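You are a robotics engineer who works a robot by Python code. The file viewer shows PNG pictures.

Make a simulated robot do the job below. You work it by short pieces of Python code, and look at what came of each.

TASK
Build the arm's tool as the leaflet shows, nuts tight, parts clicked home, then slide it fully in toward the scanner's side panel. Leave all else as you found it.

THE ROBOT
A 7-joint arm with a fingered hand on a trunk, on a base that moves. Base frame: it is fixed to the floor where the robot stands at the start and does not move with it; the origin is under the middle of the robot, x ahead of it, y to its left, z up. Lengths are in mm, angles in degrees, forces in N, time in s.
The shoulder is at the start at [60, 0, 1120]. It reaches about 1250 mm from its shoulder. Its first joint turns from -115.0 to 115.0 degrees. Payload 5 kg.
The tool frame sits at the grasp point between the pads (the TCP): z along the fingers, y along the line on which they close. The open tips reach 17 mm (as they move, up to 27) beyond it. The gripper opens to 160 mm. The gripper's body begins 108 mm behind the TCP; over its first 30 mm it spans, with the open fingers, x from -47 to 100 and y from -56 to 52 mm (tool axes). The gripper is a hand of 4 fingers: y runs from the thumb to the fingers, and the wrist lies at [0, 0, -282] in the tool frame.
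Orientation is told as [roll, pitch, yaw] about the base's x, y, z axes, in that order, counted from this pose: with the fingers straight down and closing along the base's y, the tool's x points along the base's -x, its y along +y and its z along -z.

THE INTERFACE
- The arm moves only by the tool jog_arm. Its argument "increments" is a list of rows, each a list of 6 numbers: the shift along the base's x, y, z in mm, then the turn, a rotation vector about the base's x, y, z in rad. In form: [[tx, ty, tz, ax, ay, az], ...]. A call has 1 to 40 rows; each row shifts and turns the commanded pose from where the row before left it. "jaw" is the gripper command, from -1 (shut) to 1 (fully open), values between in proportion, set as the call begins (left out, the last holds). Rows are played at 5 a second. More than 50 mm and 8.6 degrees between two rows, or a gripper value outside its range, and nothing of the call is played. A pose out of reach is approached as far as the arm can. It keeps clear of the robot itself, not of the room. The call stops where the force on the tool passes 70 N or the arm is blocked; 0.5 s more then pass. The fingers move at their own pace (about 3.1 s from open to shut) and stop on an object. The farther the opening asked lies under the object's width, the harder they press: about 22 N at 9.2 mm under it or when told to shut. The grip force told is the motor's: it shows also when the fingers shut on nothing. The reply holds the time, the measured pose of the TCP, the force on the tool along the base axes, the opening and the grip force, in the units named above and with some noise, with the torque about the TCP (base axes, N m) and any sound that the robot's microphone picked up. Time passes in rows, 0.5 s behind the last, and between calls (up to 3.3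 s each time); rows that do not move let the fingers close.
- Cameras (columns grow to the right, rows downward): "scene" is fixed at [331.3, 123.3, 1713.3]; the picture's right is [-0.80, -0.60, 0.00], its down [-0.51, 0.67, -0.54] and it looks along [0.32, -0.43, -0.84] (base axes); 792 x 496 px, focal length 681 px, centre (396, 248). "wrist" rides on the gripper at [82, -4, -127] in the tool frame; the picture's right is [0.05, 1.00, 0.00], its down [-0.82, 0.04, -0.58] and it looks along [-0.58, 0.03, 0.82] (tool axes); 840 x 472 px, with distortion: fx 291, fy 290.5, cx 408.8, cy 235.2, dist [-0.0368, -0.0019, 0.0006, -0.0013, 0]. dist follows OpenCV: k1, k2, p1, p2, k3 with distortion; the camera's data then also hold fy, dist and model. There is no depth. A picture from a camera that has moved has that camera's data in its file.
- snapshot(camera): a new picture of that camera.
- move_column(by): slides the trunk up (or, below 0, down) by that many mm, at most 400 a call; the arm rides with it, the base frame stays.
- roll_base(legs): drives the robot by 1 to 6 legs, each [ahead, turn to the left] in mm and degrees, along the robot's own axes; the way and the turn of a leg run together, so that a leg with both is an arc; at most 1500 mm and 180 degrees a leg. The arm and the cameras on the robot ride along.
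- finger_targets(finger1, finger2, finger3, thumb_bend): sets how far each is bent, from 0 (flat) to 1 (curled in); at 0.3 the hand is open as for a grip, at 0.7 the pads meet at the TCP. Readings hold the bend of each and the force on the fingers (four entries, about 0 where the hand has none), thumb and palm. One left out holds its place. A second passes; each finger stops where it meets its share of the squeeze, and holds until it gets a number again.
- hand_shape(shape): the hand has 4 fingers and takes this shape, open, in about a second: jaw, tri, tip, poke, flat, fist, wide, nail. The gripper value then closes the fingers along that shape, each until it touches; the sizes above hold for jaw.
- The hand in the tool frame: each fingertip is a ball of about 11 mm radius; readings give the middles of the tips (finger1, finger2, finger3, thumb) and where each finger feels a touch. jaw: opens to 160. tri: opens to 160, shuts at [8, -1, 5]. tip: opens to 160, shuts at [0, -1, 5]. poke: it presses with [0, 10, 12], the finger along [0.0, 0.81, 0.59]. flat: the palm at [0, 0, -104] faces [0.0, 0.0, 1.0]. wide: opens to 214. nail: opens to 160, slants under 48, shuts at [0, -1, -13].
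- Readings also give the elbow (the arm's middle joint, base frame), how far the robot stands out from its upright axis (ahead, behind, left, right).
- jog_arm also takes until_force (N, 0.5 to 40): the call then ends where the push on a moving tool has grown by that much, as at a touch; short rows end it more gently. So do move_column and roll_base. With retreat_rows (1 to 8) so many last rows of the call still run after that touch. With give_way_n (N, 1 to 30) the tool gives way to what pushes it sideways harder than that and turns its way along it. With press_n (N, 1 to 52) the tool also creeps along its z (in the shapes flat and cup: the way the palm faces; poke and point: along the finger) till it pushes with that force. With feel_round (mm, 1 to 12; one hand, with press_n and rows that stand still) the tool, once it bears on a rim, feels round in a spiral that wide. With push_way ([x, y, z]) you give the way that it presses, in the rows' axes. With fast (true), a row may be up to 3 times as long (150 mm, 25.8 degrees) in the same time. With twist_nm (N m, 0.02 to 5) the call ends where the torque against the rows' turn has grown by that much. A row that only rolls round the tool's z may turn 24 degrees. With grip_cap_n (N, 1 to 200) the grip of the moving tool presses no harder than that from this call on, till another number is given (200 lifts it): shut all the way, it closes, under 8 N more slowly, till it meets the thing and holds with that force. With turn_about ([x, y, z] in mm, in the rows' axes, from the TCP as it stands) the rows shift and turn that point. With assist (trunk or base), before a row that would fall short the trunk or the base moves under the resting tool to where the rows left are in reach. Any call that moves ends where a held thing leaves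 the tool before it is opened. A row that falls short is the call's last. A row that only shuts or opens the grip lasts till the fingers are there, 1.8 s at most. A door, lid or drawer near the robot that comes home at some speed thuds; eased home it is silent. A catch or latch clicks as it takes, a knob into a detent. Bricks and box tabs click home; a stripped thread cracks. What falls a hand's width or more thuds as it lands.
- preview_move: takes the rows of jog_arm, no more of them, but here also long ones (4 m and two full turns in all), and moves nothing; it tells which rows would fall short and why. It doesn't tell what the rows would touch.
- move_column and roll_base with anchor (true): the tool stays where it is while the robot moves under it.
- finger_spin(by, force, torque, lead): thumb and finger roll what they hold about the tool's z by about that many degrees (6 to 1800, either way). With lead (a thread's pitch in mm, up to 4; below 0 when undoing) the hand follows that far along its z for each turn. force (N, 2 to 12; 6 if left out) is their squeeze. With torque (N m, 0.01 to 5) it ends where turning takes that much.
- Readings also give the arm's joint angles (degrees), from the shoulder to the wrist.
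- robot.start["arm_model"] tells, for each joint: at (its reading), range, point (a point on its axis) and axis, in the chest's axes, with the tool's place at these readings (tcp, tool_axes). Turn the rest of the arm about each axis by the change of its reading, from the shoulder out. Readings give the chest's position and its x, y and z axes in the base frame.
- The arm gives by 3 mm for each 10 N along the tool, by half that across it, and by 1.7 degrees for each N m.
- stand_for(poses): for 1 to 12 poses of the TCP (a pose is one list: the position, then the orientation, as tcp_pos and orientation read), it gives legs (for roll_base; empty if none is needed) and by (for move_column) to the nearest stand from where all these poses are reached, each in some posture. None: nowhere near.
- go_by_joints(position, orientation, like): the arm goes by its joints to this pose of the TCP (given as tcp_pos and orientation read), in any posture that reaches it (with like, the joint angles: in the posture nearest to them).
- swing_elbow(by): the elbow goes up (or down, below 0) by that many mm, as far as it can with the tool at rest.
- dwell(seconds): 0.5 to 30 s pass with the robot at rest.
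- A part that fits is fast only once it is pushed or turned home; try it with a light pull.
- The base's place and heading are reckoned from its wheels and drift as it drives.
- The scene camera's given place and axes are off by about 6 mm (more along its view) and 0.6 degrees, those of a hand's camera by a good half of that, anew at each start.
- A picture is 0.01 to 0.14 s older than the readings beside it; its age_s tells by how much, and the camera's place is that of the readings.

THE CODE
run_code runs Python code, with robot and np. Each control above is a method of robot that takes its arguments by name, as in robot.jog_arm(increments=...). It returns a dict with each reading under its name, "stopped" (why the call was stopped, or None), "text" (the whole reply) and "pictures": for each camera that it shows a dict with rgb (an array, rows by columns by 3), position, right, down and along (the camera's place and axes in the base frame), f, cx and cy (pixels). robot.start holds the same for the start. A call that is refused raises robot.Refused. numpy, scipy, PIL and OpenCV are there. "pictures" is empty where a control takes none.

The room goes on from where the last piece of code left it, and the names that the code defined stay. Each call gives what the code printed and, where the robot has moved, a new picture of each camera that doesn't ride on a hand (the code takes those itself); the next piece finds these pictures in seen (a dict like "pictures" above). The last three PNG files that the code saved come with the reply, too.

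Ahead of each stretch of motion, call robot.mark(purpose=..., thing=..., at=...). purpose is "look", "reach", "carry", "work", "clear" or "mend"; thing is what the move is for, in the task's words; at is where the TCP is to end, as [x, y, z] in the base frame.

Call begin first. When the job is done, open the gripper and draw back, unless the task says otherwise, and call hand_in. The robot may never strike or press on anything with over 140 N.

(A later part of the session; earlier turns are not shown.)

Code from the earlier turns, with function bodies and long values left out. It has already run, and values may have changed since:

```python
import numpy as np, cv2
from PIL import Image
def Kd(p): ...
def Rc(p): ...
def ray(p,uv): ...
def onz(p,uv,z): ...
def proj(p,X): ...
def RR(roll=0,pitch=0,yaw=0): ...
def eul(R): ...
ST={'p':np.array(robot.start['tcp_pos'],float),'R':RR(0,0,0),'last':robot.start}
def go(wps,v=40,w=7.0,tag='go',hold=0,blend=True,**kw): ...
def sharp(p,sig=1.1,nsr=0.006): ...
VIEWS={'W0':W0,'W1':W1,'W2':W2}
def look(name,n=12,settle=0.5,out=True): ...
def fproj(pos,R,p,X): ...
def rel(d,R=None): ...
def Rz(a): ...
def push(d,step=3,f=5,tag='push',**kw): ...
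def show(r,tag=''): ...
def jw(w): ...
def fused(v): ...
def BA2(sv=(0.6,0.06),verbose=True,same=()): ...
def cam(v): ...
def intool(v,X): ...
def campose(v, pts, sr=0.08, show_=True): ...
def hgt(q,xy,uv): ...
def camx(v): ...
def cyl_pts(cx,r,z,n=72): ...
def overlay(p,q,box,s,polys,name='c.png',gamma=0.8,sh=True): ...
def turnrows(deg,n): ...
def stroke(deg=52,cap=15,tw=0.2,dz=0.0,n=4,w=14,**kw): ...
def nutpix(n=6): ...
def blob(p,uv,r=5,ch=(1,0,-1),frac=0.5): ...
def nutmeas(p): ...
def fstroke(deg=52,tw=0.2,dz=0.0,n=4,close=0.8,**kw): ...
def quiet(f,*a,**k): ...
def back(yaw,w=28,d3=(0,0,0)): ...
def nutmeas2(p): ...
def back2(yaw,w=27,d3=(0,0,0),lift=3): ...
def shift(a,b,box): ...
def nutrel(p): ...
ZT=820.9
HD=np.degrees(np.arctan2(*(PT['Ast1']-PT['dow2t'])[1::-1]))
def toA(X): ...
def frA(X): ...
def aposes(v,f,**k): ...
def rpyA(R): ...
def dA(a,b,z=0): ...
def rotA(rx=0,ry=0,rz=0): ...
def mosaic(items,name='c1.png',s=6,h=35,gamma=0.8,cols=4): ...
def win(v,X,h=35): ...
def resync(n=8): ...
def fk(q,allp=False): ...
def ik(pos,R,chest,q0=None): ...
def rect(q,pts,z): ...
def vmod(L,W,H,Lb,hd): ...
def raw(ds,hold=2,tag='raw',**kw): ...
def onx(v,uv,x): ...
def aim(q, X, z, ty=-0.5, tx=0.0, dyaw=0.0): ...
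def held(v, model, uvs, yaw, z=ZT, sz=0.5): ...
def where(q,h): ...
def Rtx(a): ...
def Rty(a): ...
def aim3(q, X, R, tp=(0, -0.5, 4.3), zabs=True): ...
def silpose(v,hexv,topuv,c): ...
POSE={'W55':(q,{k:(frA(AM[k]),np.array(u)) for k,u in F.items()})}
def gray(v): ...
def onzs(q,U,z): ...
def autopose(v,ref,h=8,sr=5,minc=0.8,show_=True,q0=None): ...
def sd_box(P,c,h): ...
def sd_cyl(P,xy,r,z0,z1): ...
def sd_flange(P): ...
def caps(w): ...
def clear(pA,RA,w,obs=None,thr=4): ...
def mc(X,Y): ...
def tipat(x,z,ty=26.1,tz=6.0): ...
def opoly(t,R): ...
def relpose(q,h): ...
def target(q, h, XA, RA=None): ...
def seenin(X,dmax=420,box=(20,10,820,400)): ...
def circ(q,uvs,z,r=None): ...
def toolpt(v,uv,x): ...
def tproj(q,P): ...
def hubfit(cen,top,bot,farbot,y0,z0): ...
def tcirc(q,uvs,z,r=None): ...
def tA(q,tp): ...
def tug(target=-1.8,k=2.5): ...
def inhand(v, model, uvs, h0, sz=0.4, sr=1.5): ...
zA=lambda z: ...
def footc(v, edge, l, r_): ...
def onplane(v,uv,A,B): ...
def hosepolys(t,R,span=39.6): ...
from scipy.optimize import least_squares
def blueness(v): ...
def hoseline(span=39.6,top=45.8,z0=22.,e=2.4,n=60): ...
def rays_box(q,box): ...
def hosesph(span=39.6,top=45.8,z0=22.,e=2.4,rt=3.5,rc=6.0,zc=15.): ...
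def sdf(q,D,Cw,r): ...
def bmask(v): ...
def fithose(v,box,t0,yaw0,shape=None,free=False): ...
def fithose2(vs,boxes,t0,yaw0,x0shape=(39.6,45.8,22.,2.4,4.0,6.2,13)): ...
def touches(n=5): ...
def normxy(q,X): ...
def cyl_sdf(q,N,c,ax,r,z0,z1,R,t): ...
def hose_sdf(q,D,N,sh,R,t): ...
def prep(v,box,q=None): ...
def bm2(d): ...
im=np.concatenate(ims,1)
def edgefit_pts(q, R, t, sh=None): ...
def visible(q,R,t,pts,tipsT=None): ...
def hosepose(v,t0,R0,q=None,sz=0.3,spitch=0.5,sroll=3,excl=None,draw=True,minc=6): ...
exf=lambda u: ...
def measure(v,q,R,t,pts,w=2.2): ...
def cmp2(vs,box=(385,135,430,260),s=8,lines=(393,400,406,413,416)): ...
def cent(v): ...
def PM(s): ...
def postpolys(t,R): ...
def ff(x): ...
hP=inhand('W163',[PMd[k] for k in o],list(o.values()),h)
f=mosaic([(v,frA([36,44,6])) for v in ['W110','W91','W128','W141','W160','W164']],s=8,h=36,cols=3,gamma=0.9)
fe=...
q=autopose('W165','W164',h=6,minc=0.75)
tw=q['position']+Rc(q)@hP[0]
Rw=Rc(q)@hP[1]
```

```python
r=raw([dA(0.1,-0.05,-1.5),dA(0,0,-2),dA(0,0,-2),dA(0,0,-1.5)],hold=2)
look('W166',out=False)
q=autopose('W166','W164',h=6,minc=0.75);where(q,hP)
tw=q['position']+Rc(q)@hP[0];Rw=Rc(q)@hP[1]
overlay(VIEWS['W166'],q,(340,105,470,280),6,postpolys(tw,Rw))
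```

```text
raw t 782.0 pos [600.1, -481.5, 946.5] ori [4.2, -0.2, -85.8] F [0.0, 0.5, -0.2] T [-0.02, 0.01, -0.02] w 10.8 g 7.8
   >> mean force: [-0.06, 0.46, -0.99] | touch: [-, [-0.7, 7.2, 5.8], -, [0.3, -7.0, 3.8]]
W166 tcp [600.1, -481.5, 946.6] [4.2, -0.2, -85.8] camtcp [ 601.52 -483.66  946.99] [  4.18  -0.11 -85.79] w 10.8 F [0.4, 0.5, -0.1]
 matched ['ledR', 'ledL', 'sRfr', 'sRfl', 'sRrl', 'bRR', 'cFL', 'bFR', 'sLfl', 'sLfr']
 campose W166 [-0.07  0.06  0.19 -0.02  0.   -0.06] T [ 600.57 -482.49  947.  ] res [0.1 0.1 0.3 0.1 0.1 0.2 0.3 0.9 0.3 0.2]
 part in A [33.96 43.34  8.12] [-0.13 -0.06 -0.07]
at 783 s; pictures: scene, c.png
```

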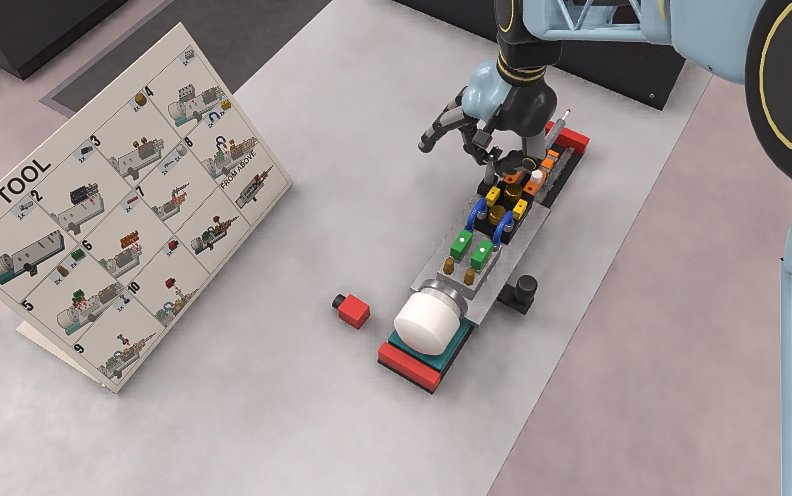

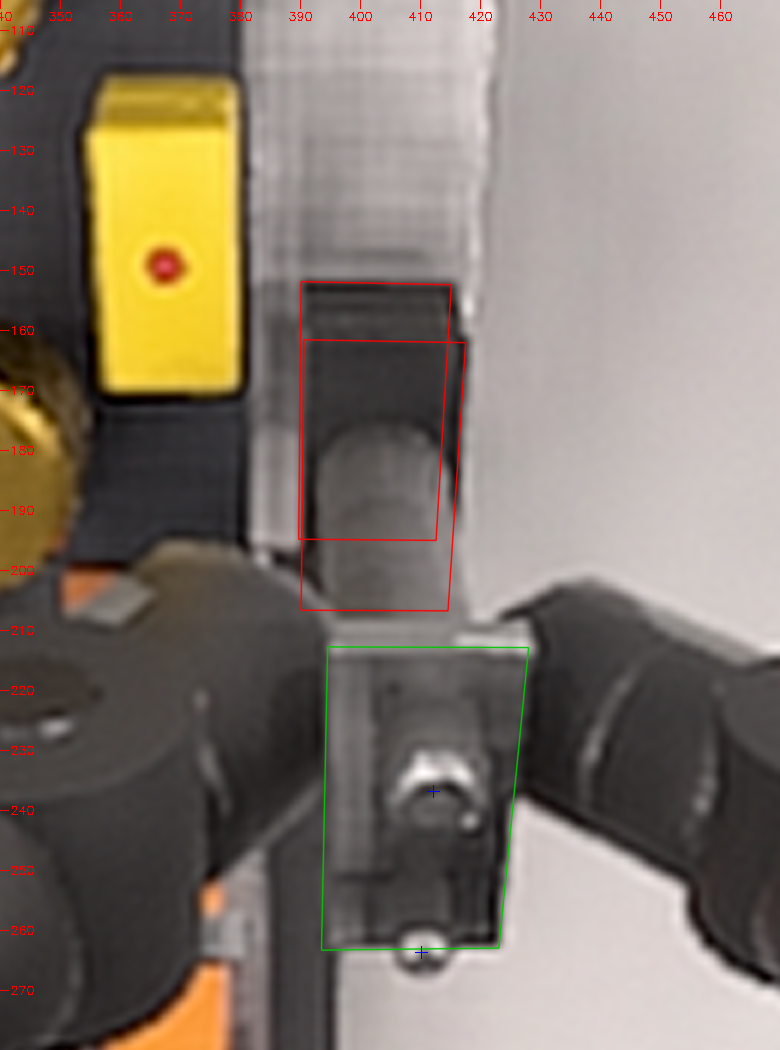

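```python
r=raw([dA(0.15,0.35,-1.7),dA(0,0,-1.8)],hold=2)
look('W167',out=False)
q=autopose('W167','W164',h=6,minc=0.75);where(q,hP)
tw=q['position']+Rc(q)@hP[0];Rw=Rc(q)@hP[1]
overlay(VIEWS['W167'],q,(340,105,470,280),6,postpolys(tw,Rw))
```

```text
raw t 783.4 pos [598.9, -482.3, 943.2] ori [4.2, -0.2, -85.8] F [0.0, 0.2, -0.9] T [0.0, -0.01, 0.0] w 10.8 g 7.1
   >> mean force: [-0.01, -0.17, -0.65] | touch: [-, [-0.1, 7.0, 5.2], -, [-0.3, -6.0, 3.3]]
W167 tcp [598.9, -482.4, 943.3] [4.2, -0.2, -85.8] camtcp [ 600.56 -482.64  941.85] [  4.27   0.08 -85.81] w 10.8 F [0.6, -0.1, -0.6]
 matched ['ledR', 'ledL', 'sRfr', 'sRfl', 'sRrl', 'bRR', 'cFL', 'bFR', 'sLfl', 'sLfr']
 campose W167 [ 0.45 -0.72 -0.4  -0.05 -0.02 -0.05] T [ 600.06 -483.36  942.89] res [0.4 0.1 0.4 0.  0.2 0.6 0.2 0.4 0.7 0.3]
 part in A [34.7  42.84  4.01] [-0.06  0.02 -0.08]
at 784 s; pictures: scene, c.png
```

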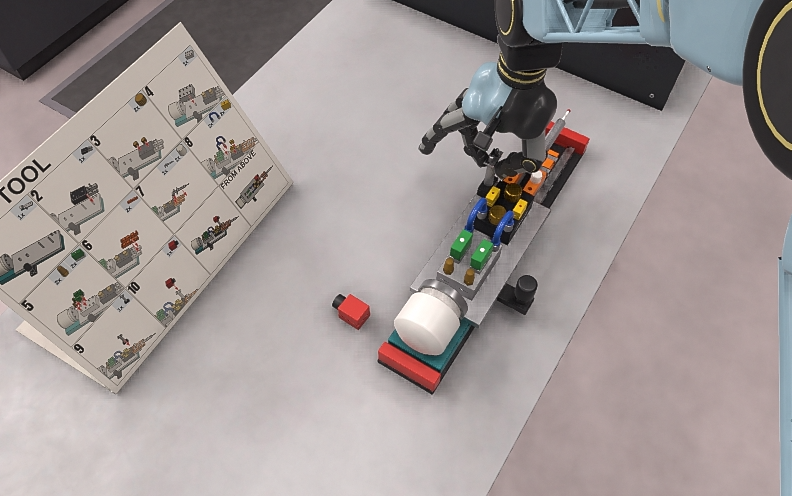

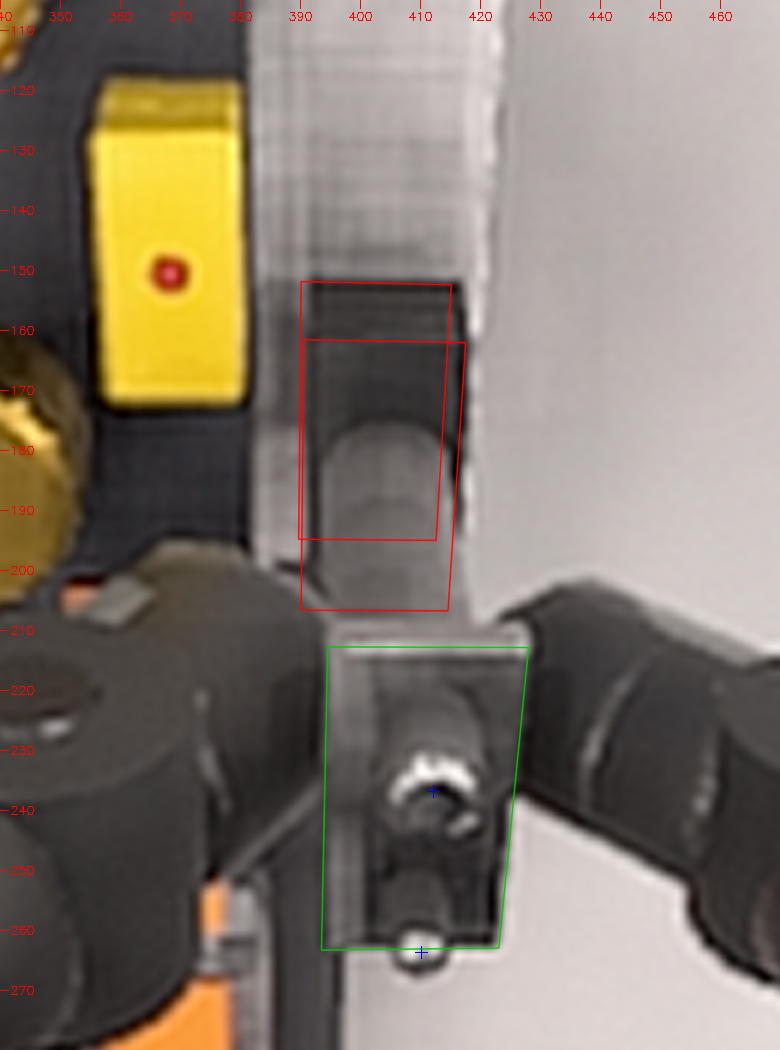

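```python
robot.mark(purpose='work',thing='post',at=[600.5,-482.5,939.0])
r=raw([dA(0,0.8,-1.0)],hold=0)
r=push(dA(0,0.2,-13),step=1.5,f=14,grip_cap_n=200)
look('W168',out=False)
print(ST['last']['text'][:520])
q=autopose('W168','W164',h=6,minc=0.75);where(q,hP)
tw=q['position']+Rc(q)@hP[0];Rw=Rc(q)@hP[1]
overlay(VIEWS['W168'],q,(340,105,470,280),6,postpolys(tw,Rw))
```

```text
raw t 784.4 pos [600.1, -482.0, 941.1] ori [4.0, -0.3, -85.8] F [-0.4, 0.3, 0.0] T [0.0, 0.01, 0.0] w 10.8 g 7.7
   >> touch: [-, [0.2, 7.5, 3.9], -, [0.6, -7.2, 5.3]]
push t 786.9 pos [600.4, -482.7, 937.8] ori [4.2, -0.3, -85.8] F [-0.6, -0.1, 2.8] T [0.0, 0.01, 0.0] w 10.2 g 21.6
   >> touch: [-, [0.2, 6.7, 4.9], -, [-0.2, -7.3, 4.1]] | heard: snap | stopped in row 9: the force on the tool changed by as much as was asked; the commanded pose now lies on the row's line, as far along as the tool got
W168 tcp [600.4, -482.7, 937.8] [4.2, -0.3, -85.8] camtcp [ 600.33 -483.49  937.77] [  4.3   -0.07 -85.89] w 10.2 F [-0.8, 0.4, 2.1]
clock: 787.4
tcp_pos: [600.4, -482.7, 937.8]
orientation: [4.2, -0.3, -85.8]
force: [-0.8, 0.4, 2.1]
mean force: [-0.62, 0.47, 2.65]
torque: [-0.02, -0.02, 0.0]
gripper_width: 10.2
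grip_force: 22.1
shape: tip
bend: [0.27, 0.69, 0.27, 0.67]
finger forces: [0.0, 21.2, 0.1, 0.1, 21.5, 0.0]
fingertips: [[29.6, 95.2, 4.2], [0.1, 14.0, 5.6], [-30.7, 95.5, 3.6], [0.1, -16.4, 3.3]]
touch: [-, [-0.2, 7.0, 5.0], -, [-0.6, -6.8, 3.1]]
joint angles: [43.4, 39.3, 3.5, 90.4, 0.9, 47.3, -45.7]
elbow: [283.1, -239.5, 1481.1]
trunk
 matched ['ledR', 'ledL', 'sRfr', 'sRfl', 'sRrl', 'bRR', 'cFL', 'bFR', 'sLfl', 'sLfr']
 campose W168 [ 0.68  0.21 -0.01 -0.05 -0.02 -0.03] T [ 601.06 -482.96  937.98] res [0.3 0.2 0.3 0.3 0.4 0.5 0.3 3.  0.2 0.4]
 part in A [34.52 43.88 -0.9 ] [-0.04 -0.1  -0.1 ]
at 787 s; pictures: scene, c.png
```

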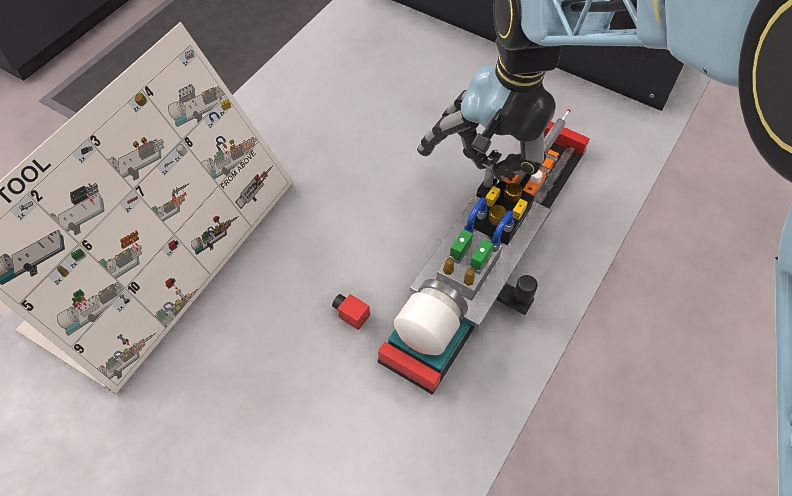

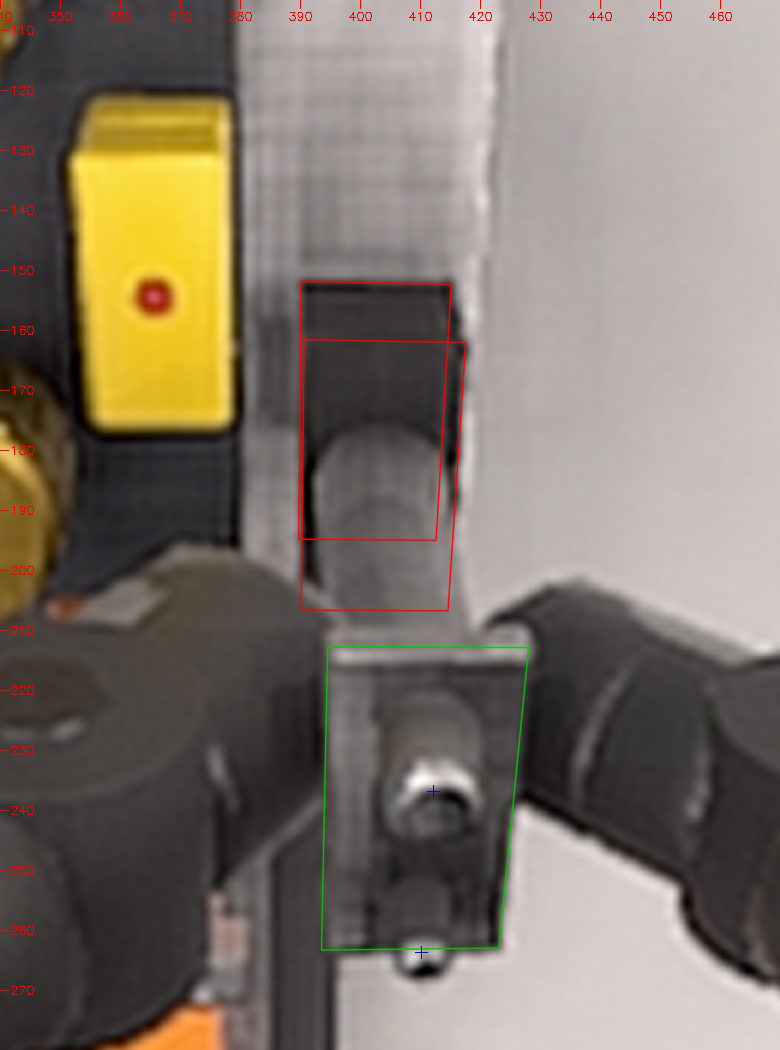

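```python
r=tug(target=-2.8,k=2.5)
vs=seenin([650,-210,838],420);print(vs)
```

```text
unload t 788.2 pos [600.6, -482.6, 938.0] ori [4.2, -0.2, -85.8] F [-2.7, -1.3, 1.3] T [-0.04, -0.02, -0.01] w 10.1 g 21.8
   >> mean force: [-1.77, -0.57, 1.1] | touch: [-, [-0.2, 6.5, 5.5], -, [-0.2, -7.1, 4.2]]
tug t 788.9 pos [600.7, -482.5, 938.2] ori [4.2, -0.2, -85.8] F [-2.2, -1.3, -0.4] T [-0.02, -0.03, -0.01] w 9.8 g 22.7
   >> mean force: [-2.54, -1.49, -1.69] | touch: [-, [0.4, 6.7, 5.1], -, [0.5, -7.4, 4.4]]
[('W1', 599, 241, 394), ('W4', 721, 280, 406), ('W5', 767, 324, 378), ('W11', 793, 132, 290), ('W15', 307, 331, 384), ('W17', 241, 288, 370), ('W19', 96, 138, 325), ('W20', 49, 26, 306), ('W38', 513, 327, 358), ('W39', 515, 324, 358), ('W40', 532, 385, 329), ('W55', 581, 25, 283), ('W56', 597, 26, 268), ('W57', 600, 27, 264), ('W58', 602, 28, 263), ('W59', 601, 27, 264), ('W60', 606, 26, 259), ('W61', 611, 23, 255), ('W62', 562, 25, 308), ('W72', 677, 11, 217), ('W73', 751, 15, 192), ('W74', 748, 16, 194), ('W75', 789, 31, 216), ('W76', 781, 23, 199), ('W77', 744, 23, 202), ('W78', 742, 21, 200), ('W79', 743, 20, 200), ('W86', 337, 317, 271), ('W87', 335, 359, 251), ('W88', 336, 360, 251), ('W102', 697, 258, 298), ('W103', 736, 299, 280), ('W104', 736, 296, 280), ('W119', 559, 296, 311), ('W120', 586, 333, 288), ('W121', 588, 333, 289), ('W122', 319, 328, 406), ('W123', 316, 343, 396), ('W124', 316, 343, 394), ('W125', 316, 346, 391), ('W126', 315, 350, 389), ('W127', 316, 344, 393), ('W128', 316, 349, 390), ('W129', 352, 311, 268), ('W130', 350, 354, 244), ('W131', 350, 355, 243)]
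at 789 s; pictures: scene
```

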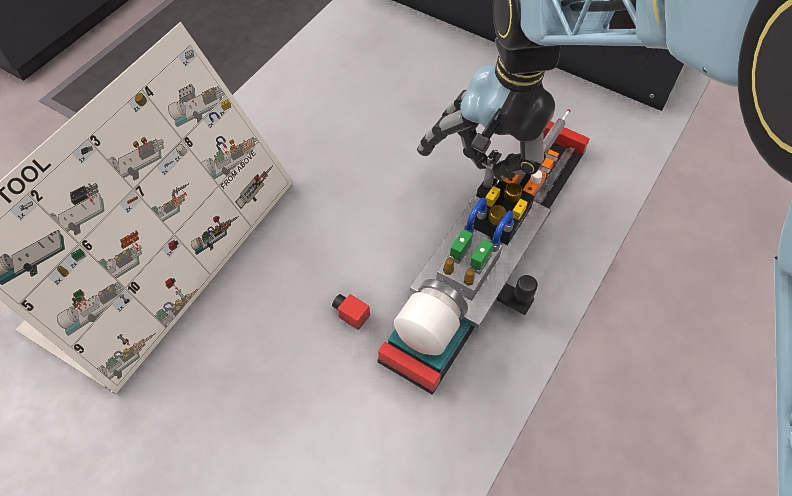

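```python
f=mosaic([(v,[654,-210,838]) for v in ['W129','W86','W73','W11','W124','W58']],s=7,h=42,cols=3,gamma=0.85)
for v in ['W129','W86','W73','W11','W124','W58']: print(v,cam(v)['position'])
```

```text
0 W129 (np.int64(315), np.int64(270), np.int64(399), np.int64(354))
1 W86 (np.int64(294), np.int64(273), np.int64(378), np.int64(357))
2 W73 (np.int64(714), np.int64(-38), np.int64(798), np.int64(46))
3 W11 (np.int64(756), np.int64(84), np.int64(840), np.int64(168))
4 W124 (np.int64(272), np.int64(302), np.int64(356), np.int64(386))
5 W58 (np.int64(565), np.int64(-12), np.int64(649), np.int64(72))
W129 [ 646.95   -2.92 1009.04]
W86 [ 852.23 -276.35 1006.69]
W73 [638.04 -75.18 974.44]
W11 [ 659.12   27.44 1005.23]
W124 [ 598.31 -535.13 1056.26]
W58 [ 503.12 -231.11 1056.14]
at 789 s; pictures: c1.png
```

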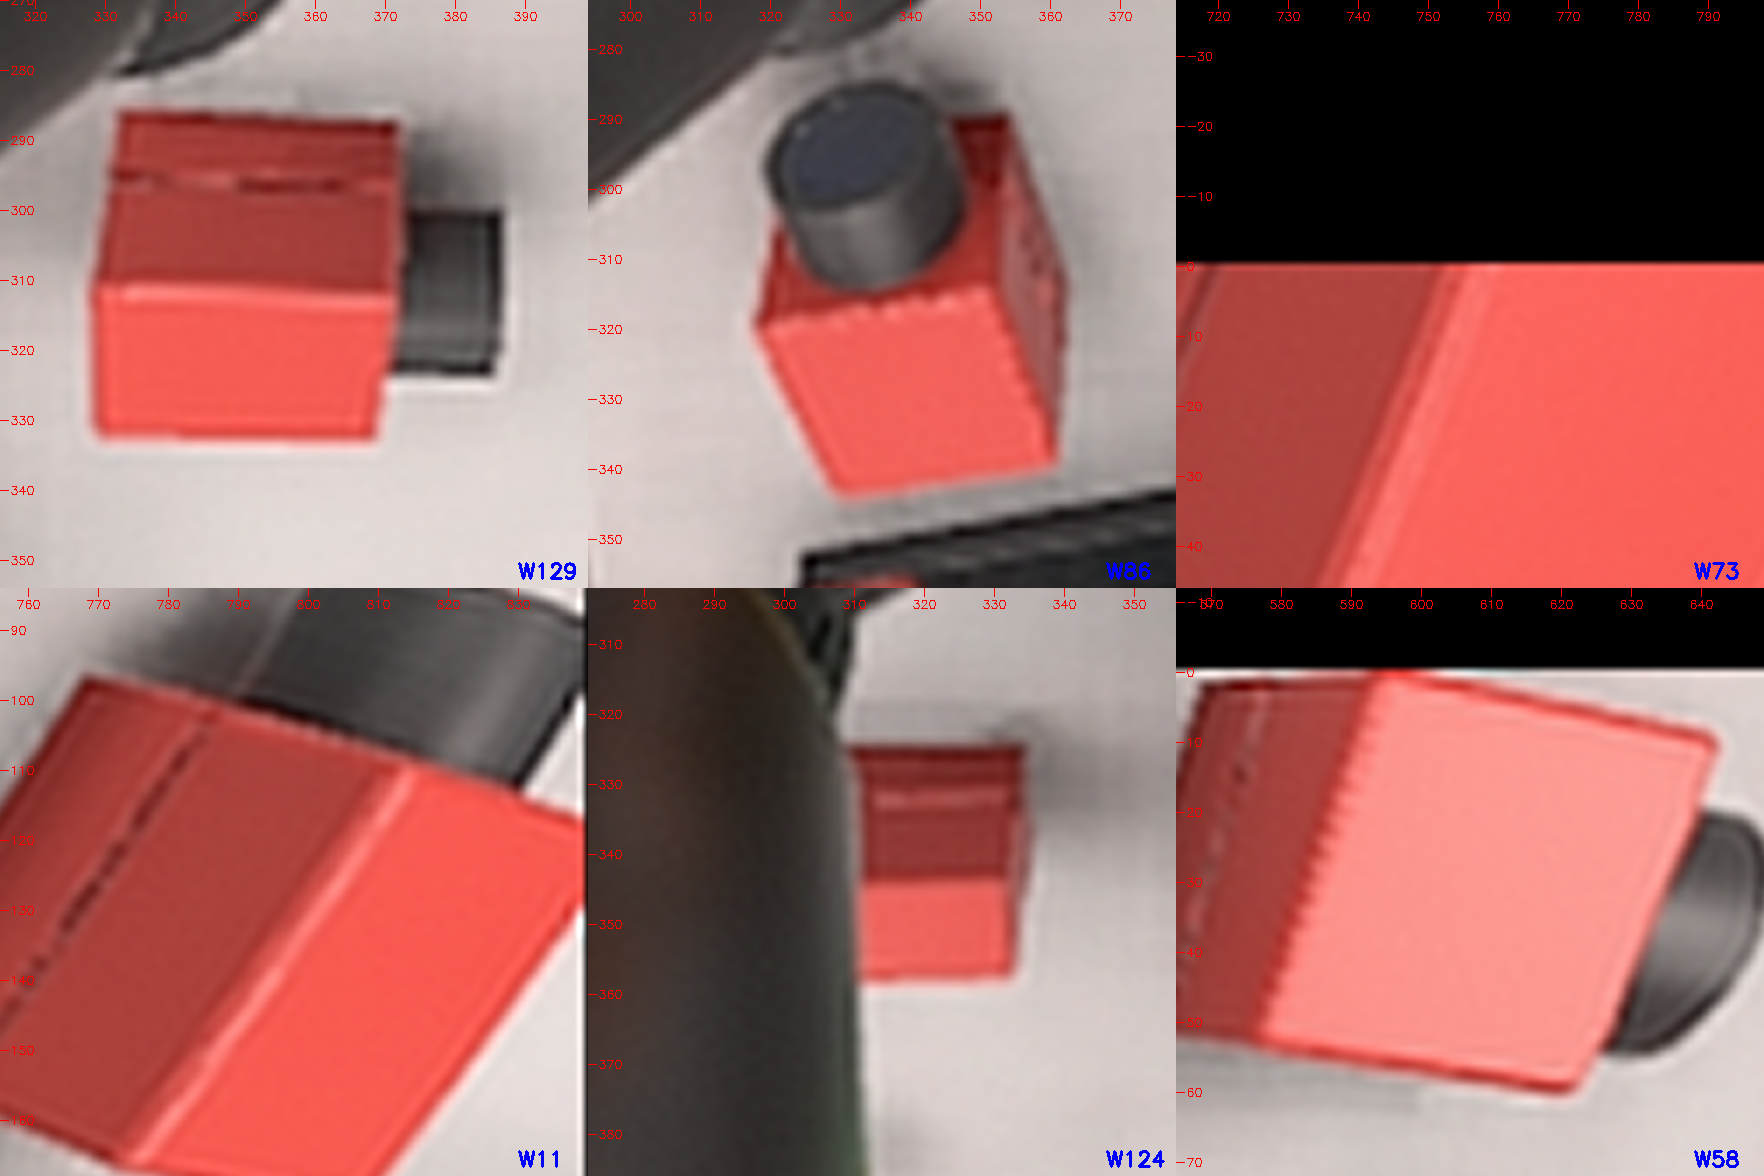

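```python
OC={'W129':{(-1,1,0):f(118,108),(1,1,0):f(402,120),(-1,1,1):f(91,287),(1,1,1):f(398,303),(-1,-1,1):f(95,440),(1,-1,1):f(378,440)},
'W86':{(1,-1,0):f(1008,115),(1,-1,1):f(997,288),(1,1,1):f(755,322),(-1,1,1):f(840,499),(-1,-1,1):f(1060,464),(-1,-1,0):f(1070,290)},
'W58':{(1,1,1):f(1720,742),(1,-1,1):f(1577,1093),(-1,-1,1):f(1252,1045),(-1,1,0):f(1203,682)},
'W124':{(-1,-1,0):f(1026,744),(-1,-1,1):f(1012,878),(-1,1,1):f(1015,979)}}
QS={v:cam(v) for v in OC}
def ff(x):
    out=[]
    for i,(v,o) in enumerate(OC.items()):
        t=np.r_[x[4:6],ZT]+x[6+3*i:9+3*i]
        out.append((proj(QS[v],(np.array(list(o.keys()))*x[:3])@Rz(x[3]).T+t)-np.array(list(o.values()))).ravel()/0.45)
    return np.concatenate(out+[x[6:]/0.8])
s=least_squares(ff,np.r_[16,14,38,0,650,-210,np.zeros(3*len(OC))],loss='soft_l1');print(np.round(s.x,2));print(np.round(s.fun*0.45,1))
CS=s.x[:3].copy();CY=s.x[3];CO=np.r_[s.x[4:6],ZT]
qq=QS['W129']
for u in [(503,212),(495,376),(405,210),(111,182)]:
    o,d=ray(qq,f(*u));n=Rz(CY)[:,1];y0=0 if u[0]>200 else CS[1];k=((CO+n*y0-o)@n)/(d@n);print((o+k*d-CO)@Rz(CY))
```

```text
[  17.7    14.34   28.17    1.85  647.66 -211.91    0.58    0.42    0.     -0.6    -1.28   -0.03    0.19    0.16    0.05   -0.17    0.16    0.19]
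[ 0.5  0.4 -0.2  0.7  0.  -0.2 -0.2 -0.8 -0.3 -0.5  0.1  0.6  0.3 -0.4 -0.3  0.1 -0.3  0.3 -0.1 -0.2  0.2  0.2 -0.  -0.2  0.3 -0.1 -0.   0.2 -0.3 -0.5  0.
  0.5  0.1 -0.2 -0.7  0.4  0.3 -0.3  0.3  0.2  0.  -0.3 -0.7 -0.   0.1  0.1  0.  -0.1  0.1  0.1]
[33.23  0.    0.96]
[31.63  0.   27.82]
[20.07 -0.    1.34]
[-16.95  14.34  11.71]
at 789 s; pictures: none, as the robot has not moved
```

```python
def undist(q,U):
    K,d=Kd(q);return cv2.undistortPoints(np.array(U,float)[:,None],K,d)[:,0]
def rectpanel(v,corn,W=1400,H=1200):
    q=cam(v);n=undist(q,corn);Hm=cv2.getPerspectiveTransform(np.float32([[0,0],[W,0],[W,H],[0,H]]),np.float32(n))
    G=np.stack(np.meshgrid(np.arange(W),np.arange(H)),-1).reshape(-1,1,2).astype(np.float32)
    N=cv2.perspectiveTransform(G,Hm)[:,0];K,d=Kd(q)
    U=cv2.projectPoints(np.c_[N,np.ones(len(N))].astype(float),np.zeros(3),np.zeros(3),K,d)[0][:,0].reshape(H,W,2).astype(np.float32)
    return cv2.remap(np.clip(sharp(VIEWS[v]),0,255).astype(np.uint8),U[...,0],U[...,1],cv2.INTER_CUBIC)
q2=cam('W2')
corn=[(396.5,158.5),(252.5,156),(259,35.5),(400,37.5)]
n=np.array([-np.cos(np.radians(6.5)),-np.sin(np.radians(6.5)),0.57]);n/=np.linalg.norm(n)
P3=[]
for u in corn:
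    o,d=ray(q2,u);k=((np.array([853.5,-130,ZT])-o)@n)/(d@n);P3.append(o+k*d)
P3=np.array(P3);print(np.linalg.norm(P3-np.roll(P3,1,0),axis=1))
w_,h_=np.linalg.norm(P3[0]-P3[1]),np.linalg.norm(P3[1]-P3[2])
im=rectpanel('W2',corn,1600,int(1600*h_/w_));Image.fromarray(im[int(im.shape[0]*0.25):int(im.shape[0]*0.8)]).save('c1.png')
```

```text
[ 86.75  99.89  87.15 100.16]
Traceback (most recent call last):
  File "code338", line 17, in <module>
    im=rectpanel('W2',corn,1600,int(1600*h_/w_));Image.fromarray(im[int(im.shape[0]*0.25):int(im.shape[0]*0.8)]).save('c1.png')
  File "code338", line 8, in rectpanel
    return cv2.remap(np.clip(sharp(VIEWS[v]),0,255).astype(np.uint8),U[...,0],U[...,1],cv2.INTER_CUBIC)
                     ~~~~~~~^^^^^^^^^^^^^^^^^^^^^^^
TypeError: '>=' not supported between instances of 'dict' and 'int'
at 789 s; pictures: none, as the robot has not moved
```

```python
def rectpanel(v,corn,W=1400,H=1200):
    q=cam(v);n=undist(q,corn);Hm=cv2.getPerspectiveTransform(np.float32([[0,0],[W,0],[W,H],[0,H]]),np.float32(n))
    G=np.stack(np.meshgrid(np.arange(W),np.arange(H)),-1).reshape(-1,1,2).astype(np.float32)
    N=cv2.perspectiveTransform(G,Hm)[:,0];U=fproj(np.zeros(3),np.eye(3),q,np.c_[N,np.ones(len(N))].astype(float)).reshape(H,W,2).astype(np.float32)
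    return np.uint8(np.clip(cv2.remap(sharp(VIEWS[v])['rgb'].astype(np.float32),U[...,0],U[...,1],cv2.INTER_CUBIC),0,255))
im=rectpanel('W2',corn,1600,int(1600*h_/w_));Image.fromarray(im[int(im.shape[0]*0.25):int(im.shape[0]*0.8)]).save('c1.png')
c2=[(541,163),(397.5,158.5),(400,37.5),(542,44)]
im=rectpanel('W2',c2,1600,int(1600*h_/w_));Image.fromarray(im[int(im.shape[0]*0.2):int(im.shape[0]*0.85)]).save('c2.png')
c3=[(676,172),(541.5,163),(542.5,44),(676,54)]
im=rectpanel('W2',c3,1200,int(1200*h_/w_));Image.fromarray(im).save('c3.png')
```

```text
at 789 s; pictures: c1.png, c2.png, c3.png
```

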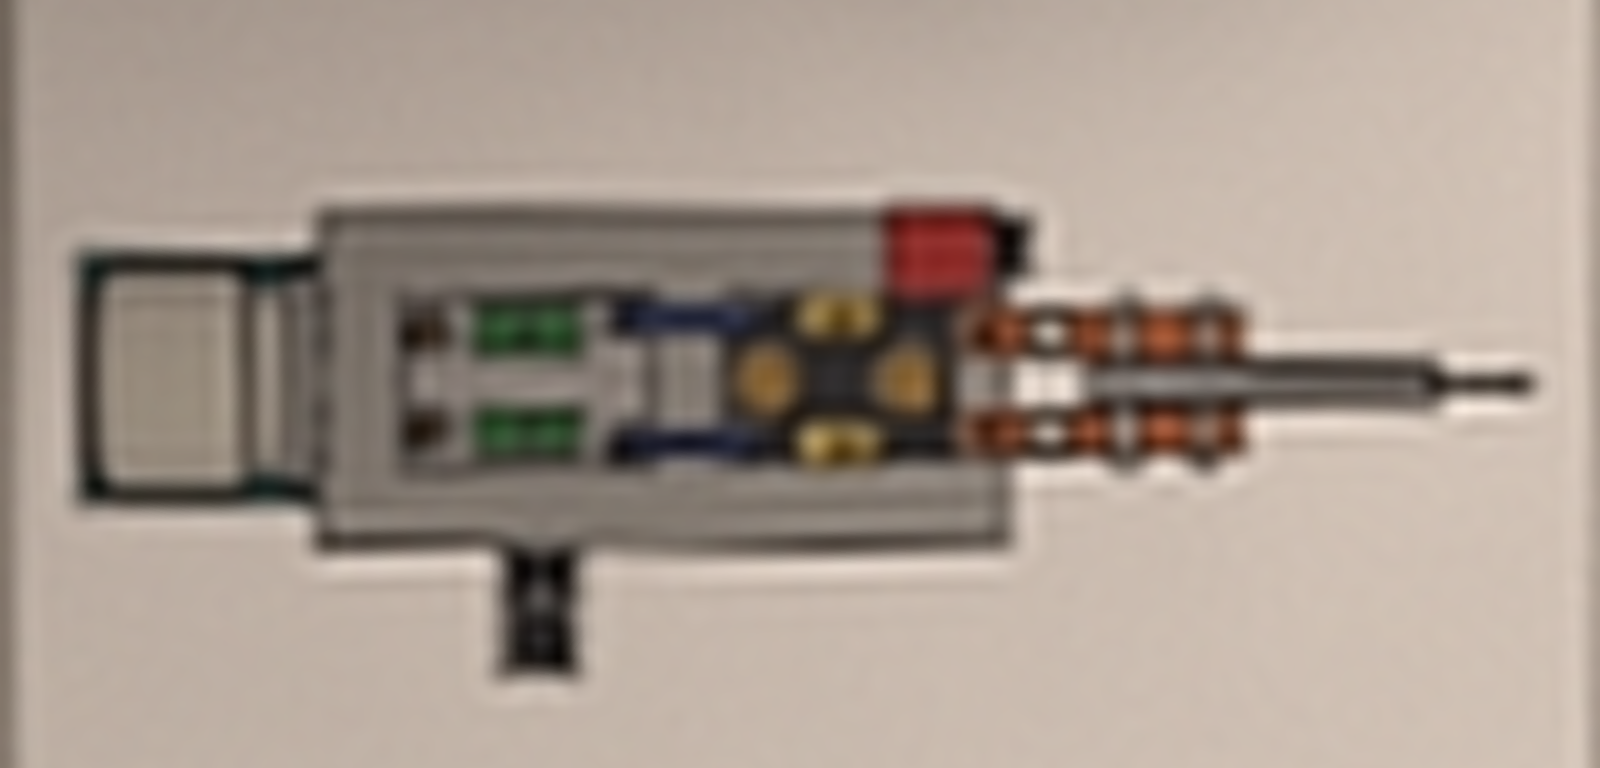

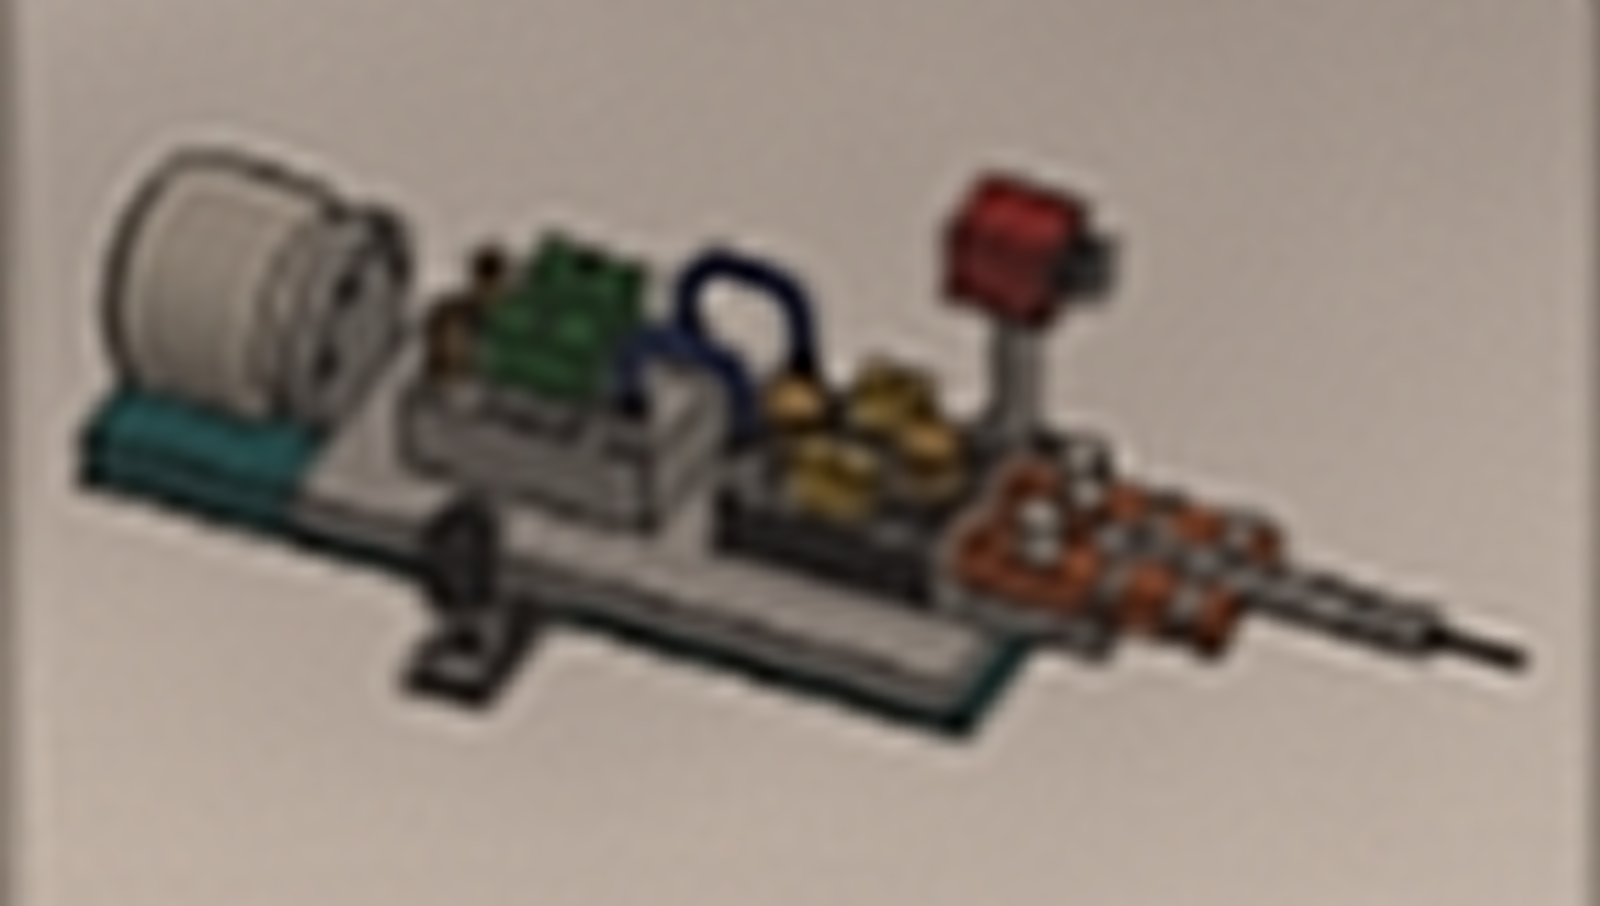

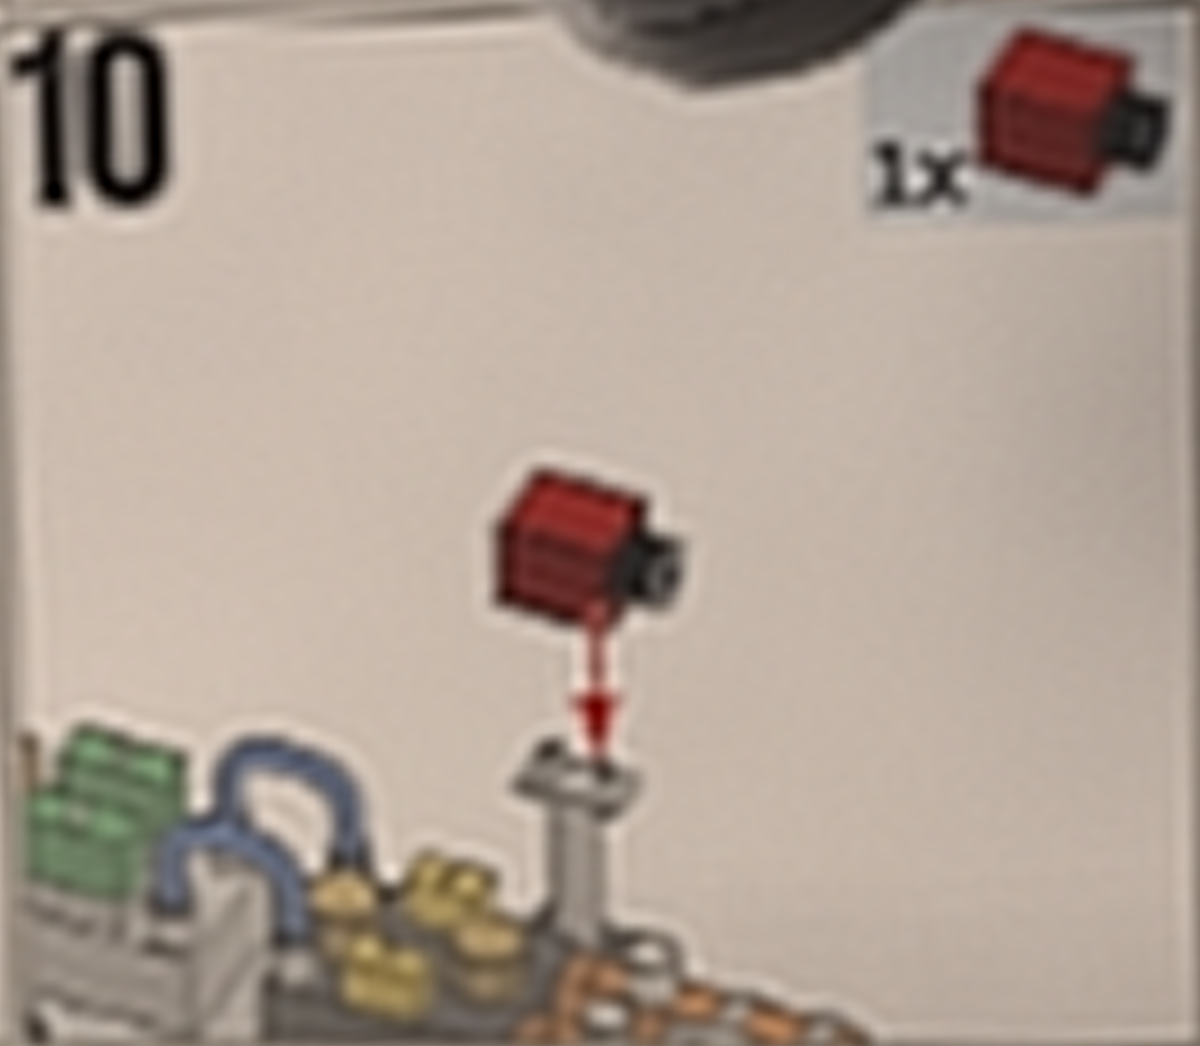

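```python
robot.mark(purpose='clear',thing='post',at=[600.6,-482.5,990])
r=raw([[0,0,-0.3],[0,0,0]],hold=0,jaw=jw(24))
p0=ST['p'].copy()
r=go([(p0+[0,0,28],None),(p0+[0,4,52],RR(4.2,1.5,-85.4))],v=30,hold=1)
look('W169')
q=autopose('W169','W164',h=6,minc=0.75)
overlay(VIEWS['W169'],q,(340,105,470,260),7,postpolys(frA([34.5,43.9,0]),Rz(HD)))
```

```text
raw t 790.3 pos [600.8, -482.5, 939.2] ori [4.2, -0.2, -85.8] F [0.9, -0.1, 0.2] T [0.01, 0.01, 0.0] w 24.5 g 0.1
go t 791.3 pos [602.0, -480.5, 990.8] ori [4.2, 1.5, -85.8] F [-0.6, -0.2, 0.5] T [0.01, 0.02, 0.0] w 24.4 g 0.0
   err [-1.36 -2.15 -5.83] q [44.0, 36.4, 4.2, 88.1, 1.9, 53.6, -46.1]
W169 tcp [602.0, -480.1, 990.8] [4.2, 1.5, -85.8] camtcp [ 601.92 -478.28  989.73] [  4.14   1.64 -85.9 ] w 24.4 F [0.3, -0.3, -0.2]
 matched ['ledR', 'ledL', 'sRfr', 'sRfl', 'sRrl', 'bRR', 'cFL', 'bFR', 'sLfl', 'sLfr', 'pinR']
 campose W169 [ 0.65  0.9   0.37 -0.   -0.04 -0.01] T [ 602.68 -478.39  991.14] res [0.2 0.1 0.3 0.1 0.3 0.1 0.5 0.7 0.3 0.3 0.5]
at 792 s; pictures: scene, w.png, c.png
```

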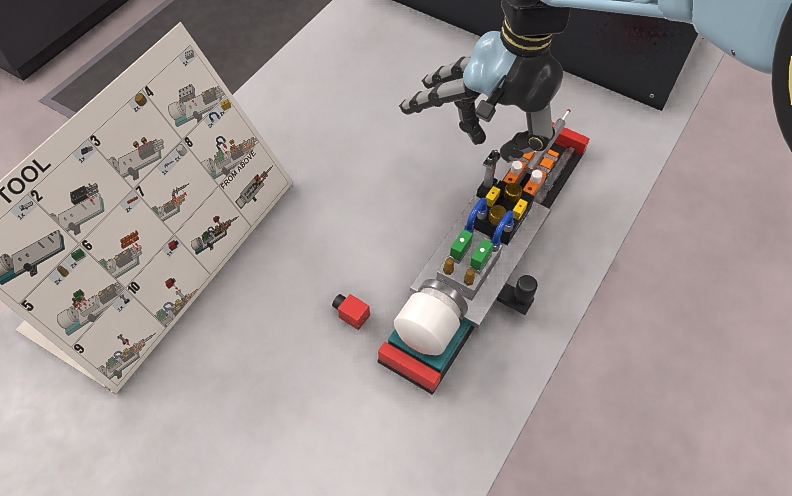

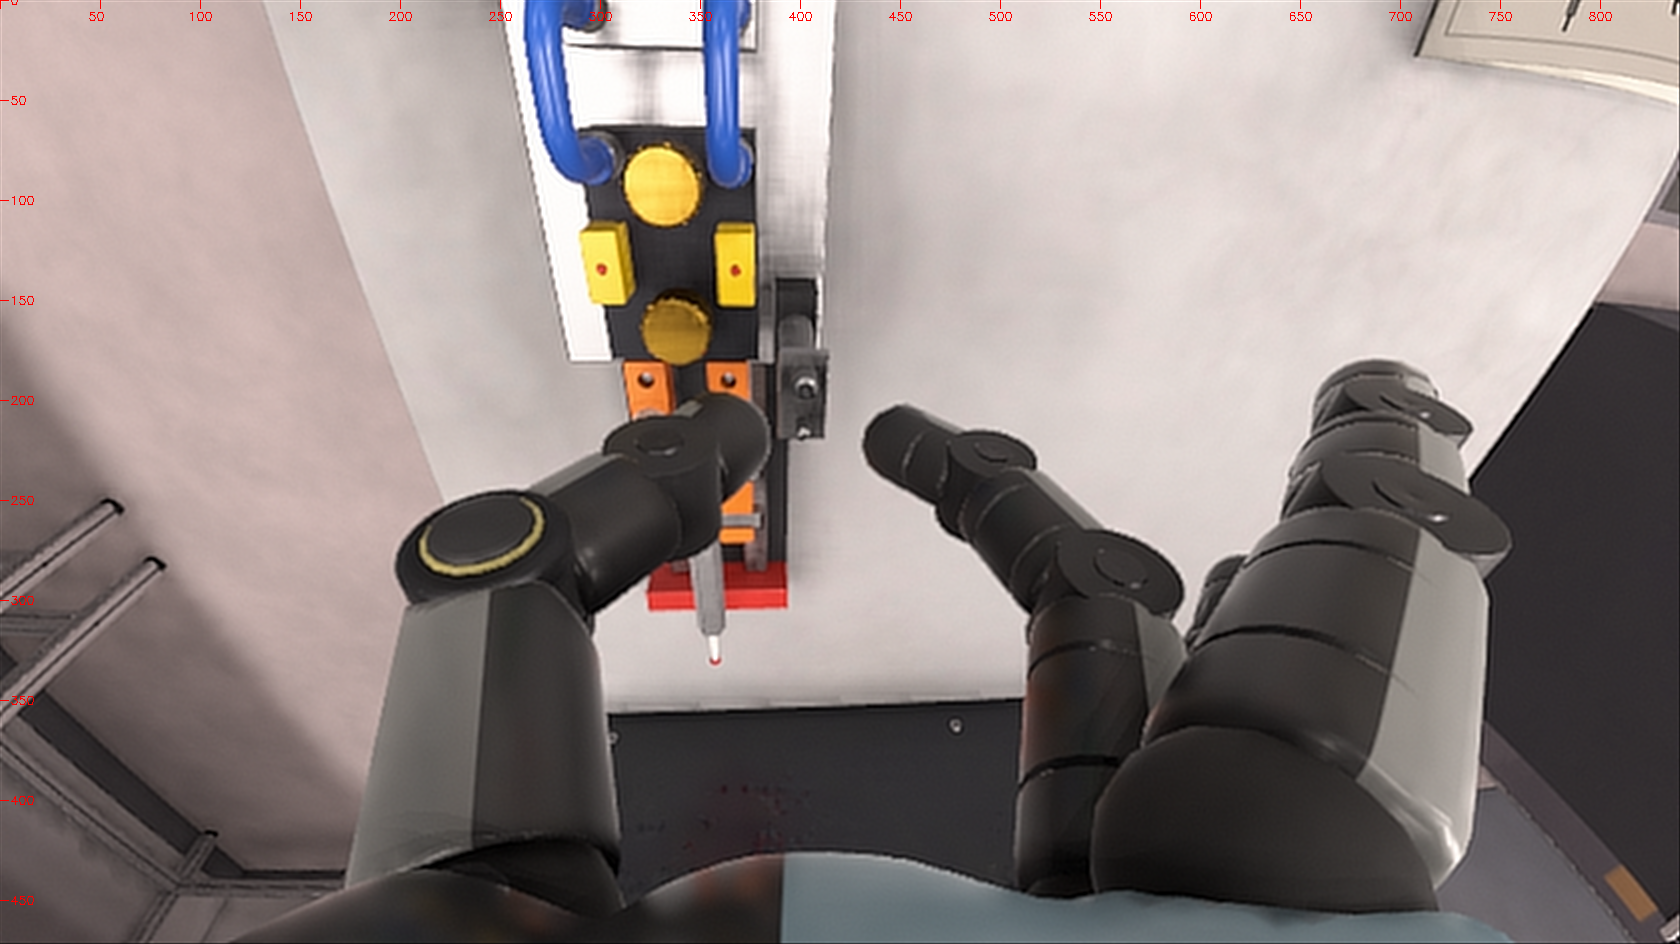

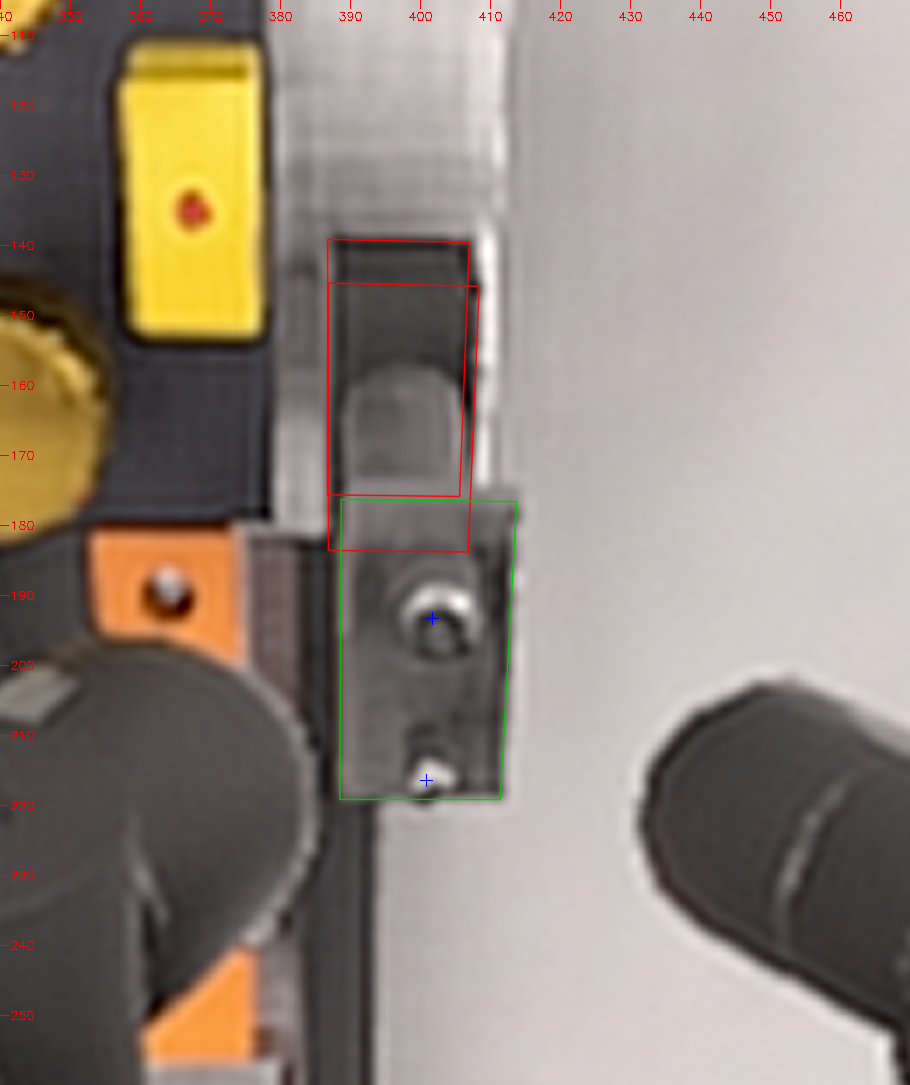

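```python
POSE['W169']=(q,{k:(onz(q,u,zA(z)),np.array(u)) for k,(z,u) in {'ledR':(45.5,(367.6,135.3)),'ledL':(45.5,(300.7,134.6)),'sRfr':(45,(377.7,153.3)),'sRfl':(45,(358.7,153.3)),'sRrl':(45,(357.3,115.5)),'bRR':(29,(376.5,65)),'cFL':(0,(284.5,181)),'footL':(0,(387.5,139.2)),'footR':(0,(407.5,139.5)),'sLfl':(45,(294,151.7)),'sLfr':(45,(312,151.7)),'pinR':(29,(364,189.7)),'pinL':(29,(323,189.5))}.items()})
R16=RR(5,6,1.85);pg=CO+Rz(CY)@[2.5,0,19]-R16@np.array([0,-0.5,5.0]);ph=pg+[2,0,45]
robot.mark(purpose='reach',thing='red camera',at=list(map(float,pg)))
r=go([(np.array([625,-390,1002.]),RR(4.5,3,-62)),(np.array([650,-260,985.]),RR(5,5.5,-14)),(ph+[0,-6,35],R16),(ph,R16)],v=40,w=7.5,hold=1,jaw=jw(46))
look('W170')
q=cam('W170');print(q['T'],eul(q['TR']))
def boxpolys(t,R,S=None):
    L,W,H=CS if S is None else S
    rc=lambda z:np.array([[-L,-W,z],[-L,W,z],[L,W,z],[L,-W,z]])@R.T+t
    return [(rc(0),(0,0,255)),(rc(H),(0,200,0))]
overlay(VIEWS['W170'],q,(345,135,465,260),8,boxpolys(CO,Rz(CY)))
```

```text
go t 795.4 pos [648.9, -210.7, 884.3] ori [5.2, 6.3, 1.9] F [1.0, -0.6, -0.4] T [0.01, 0.03, 0.04] w 45.2 g 0.1
   err [-3.78  1.05 -5.6 ] q [36.5, 42.0, 23.5, 98.2, -16.2, 51.3, -98.1]
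W170 tcp [649.0, -210.7, 884.4] [5.2, 6.3, 1.9] camtcp [ 648.39 -210.11  885.72] [5.35 6.37 1.84] w 45.2 F [0.2, 0.3, 0.1]
[ 648.72 -210.43  884.72] [5.29 6.34 1.87]
at 796 s; pictures: scene, w.png, c.png
```

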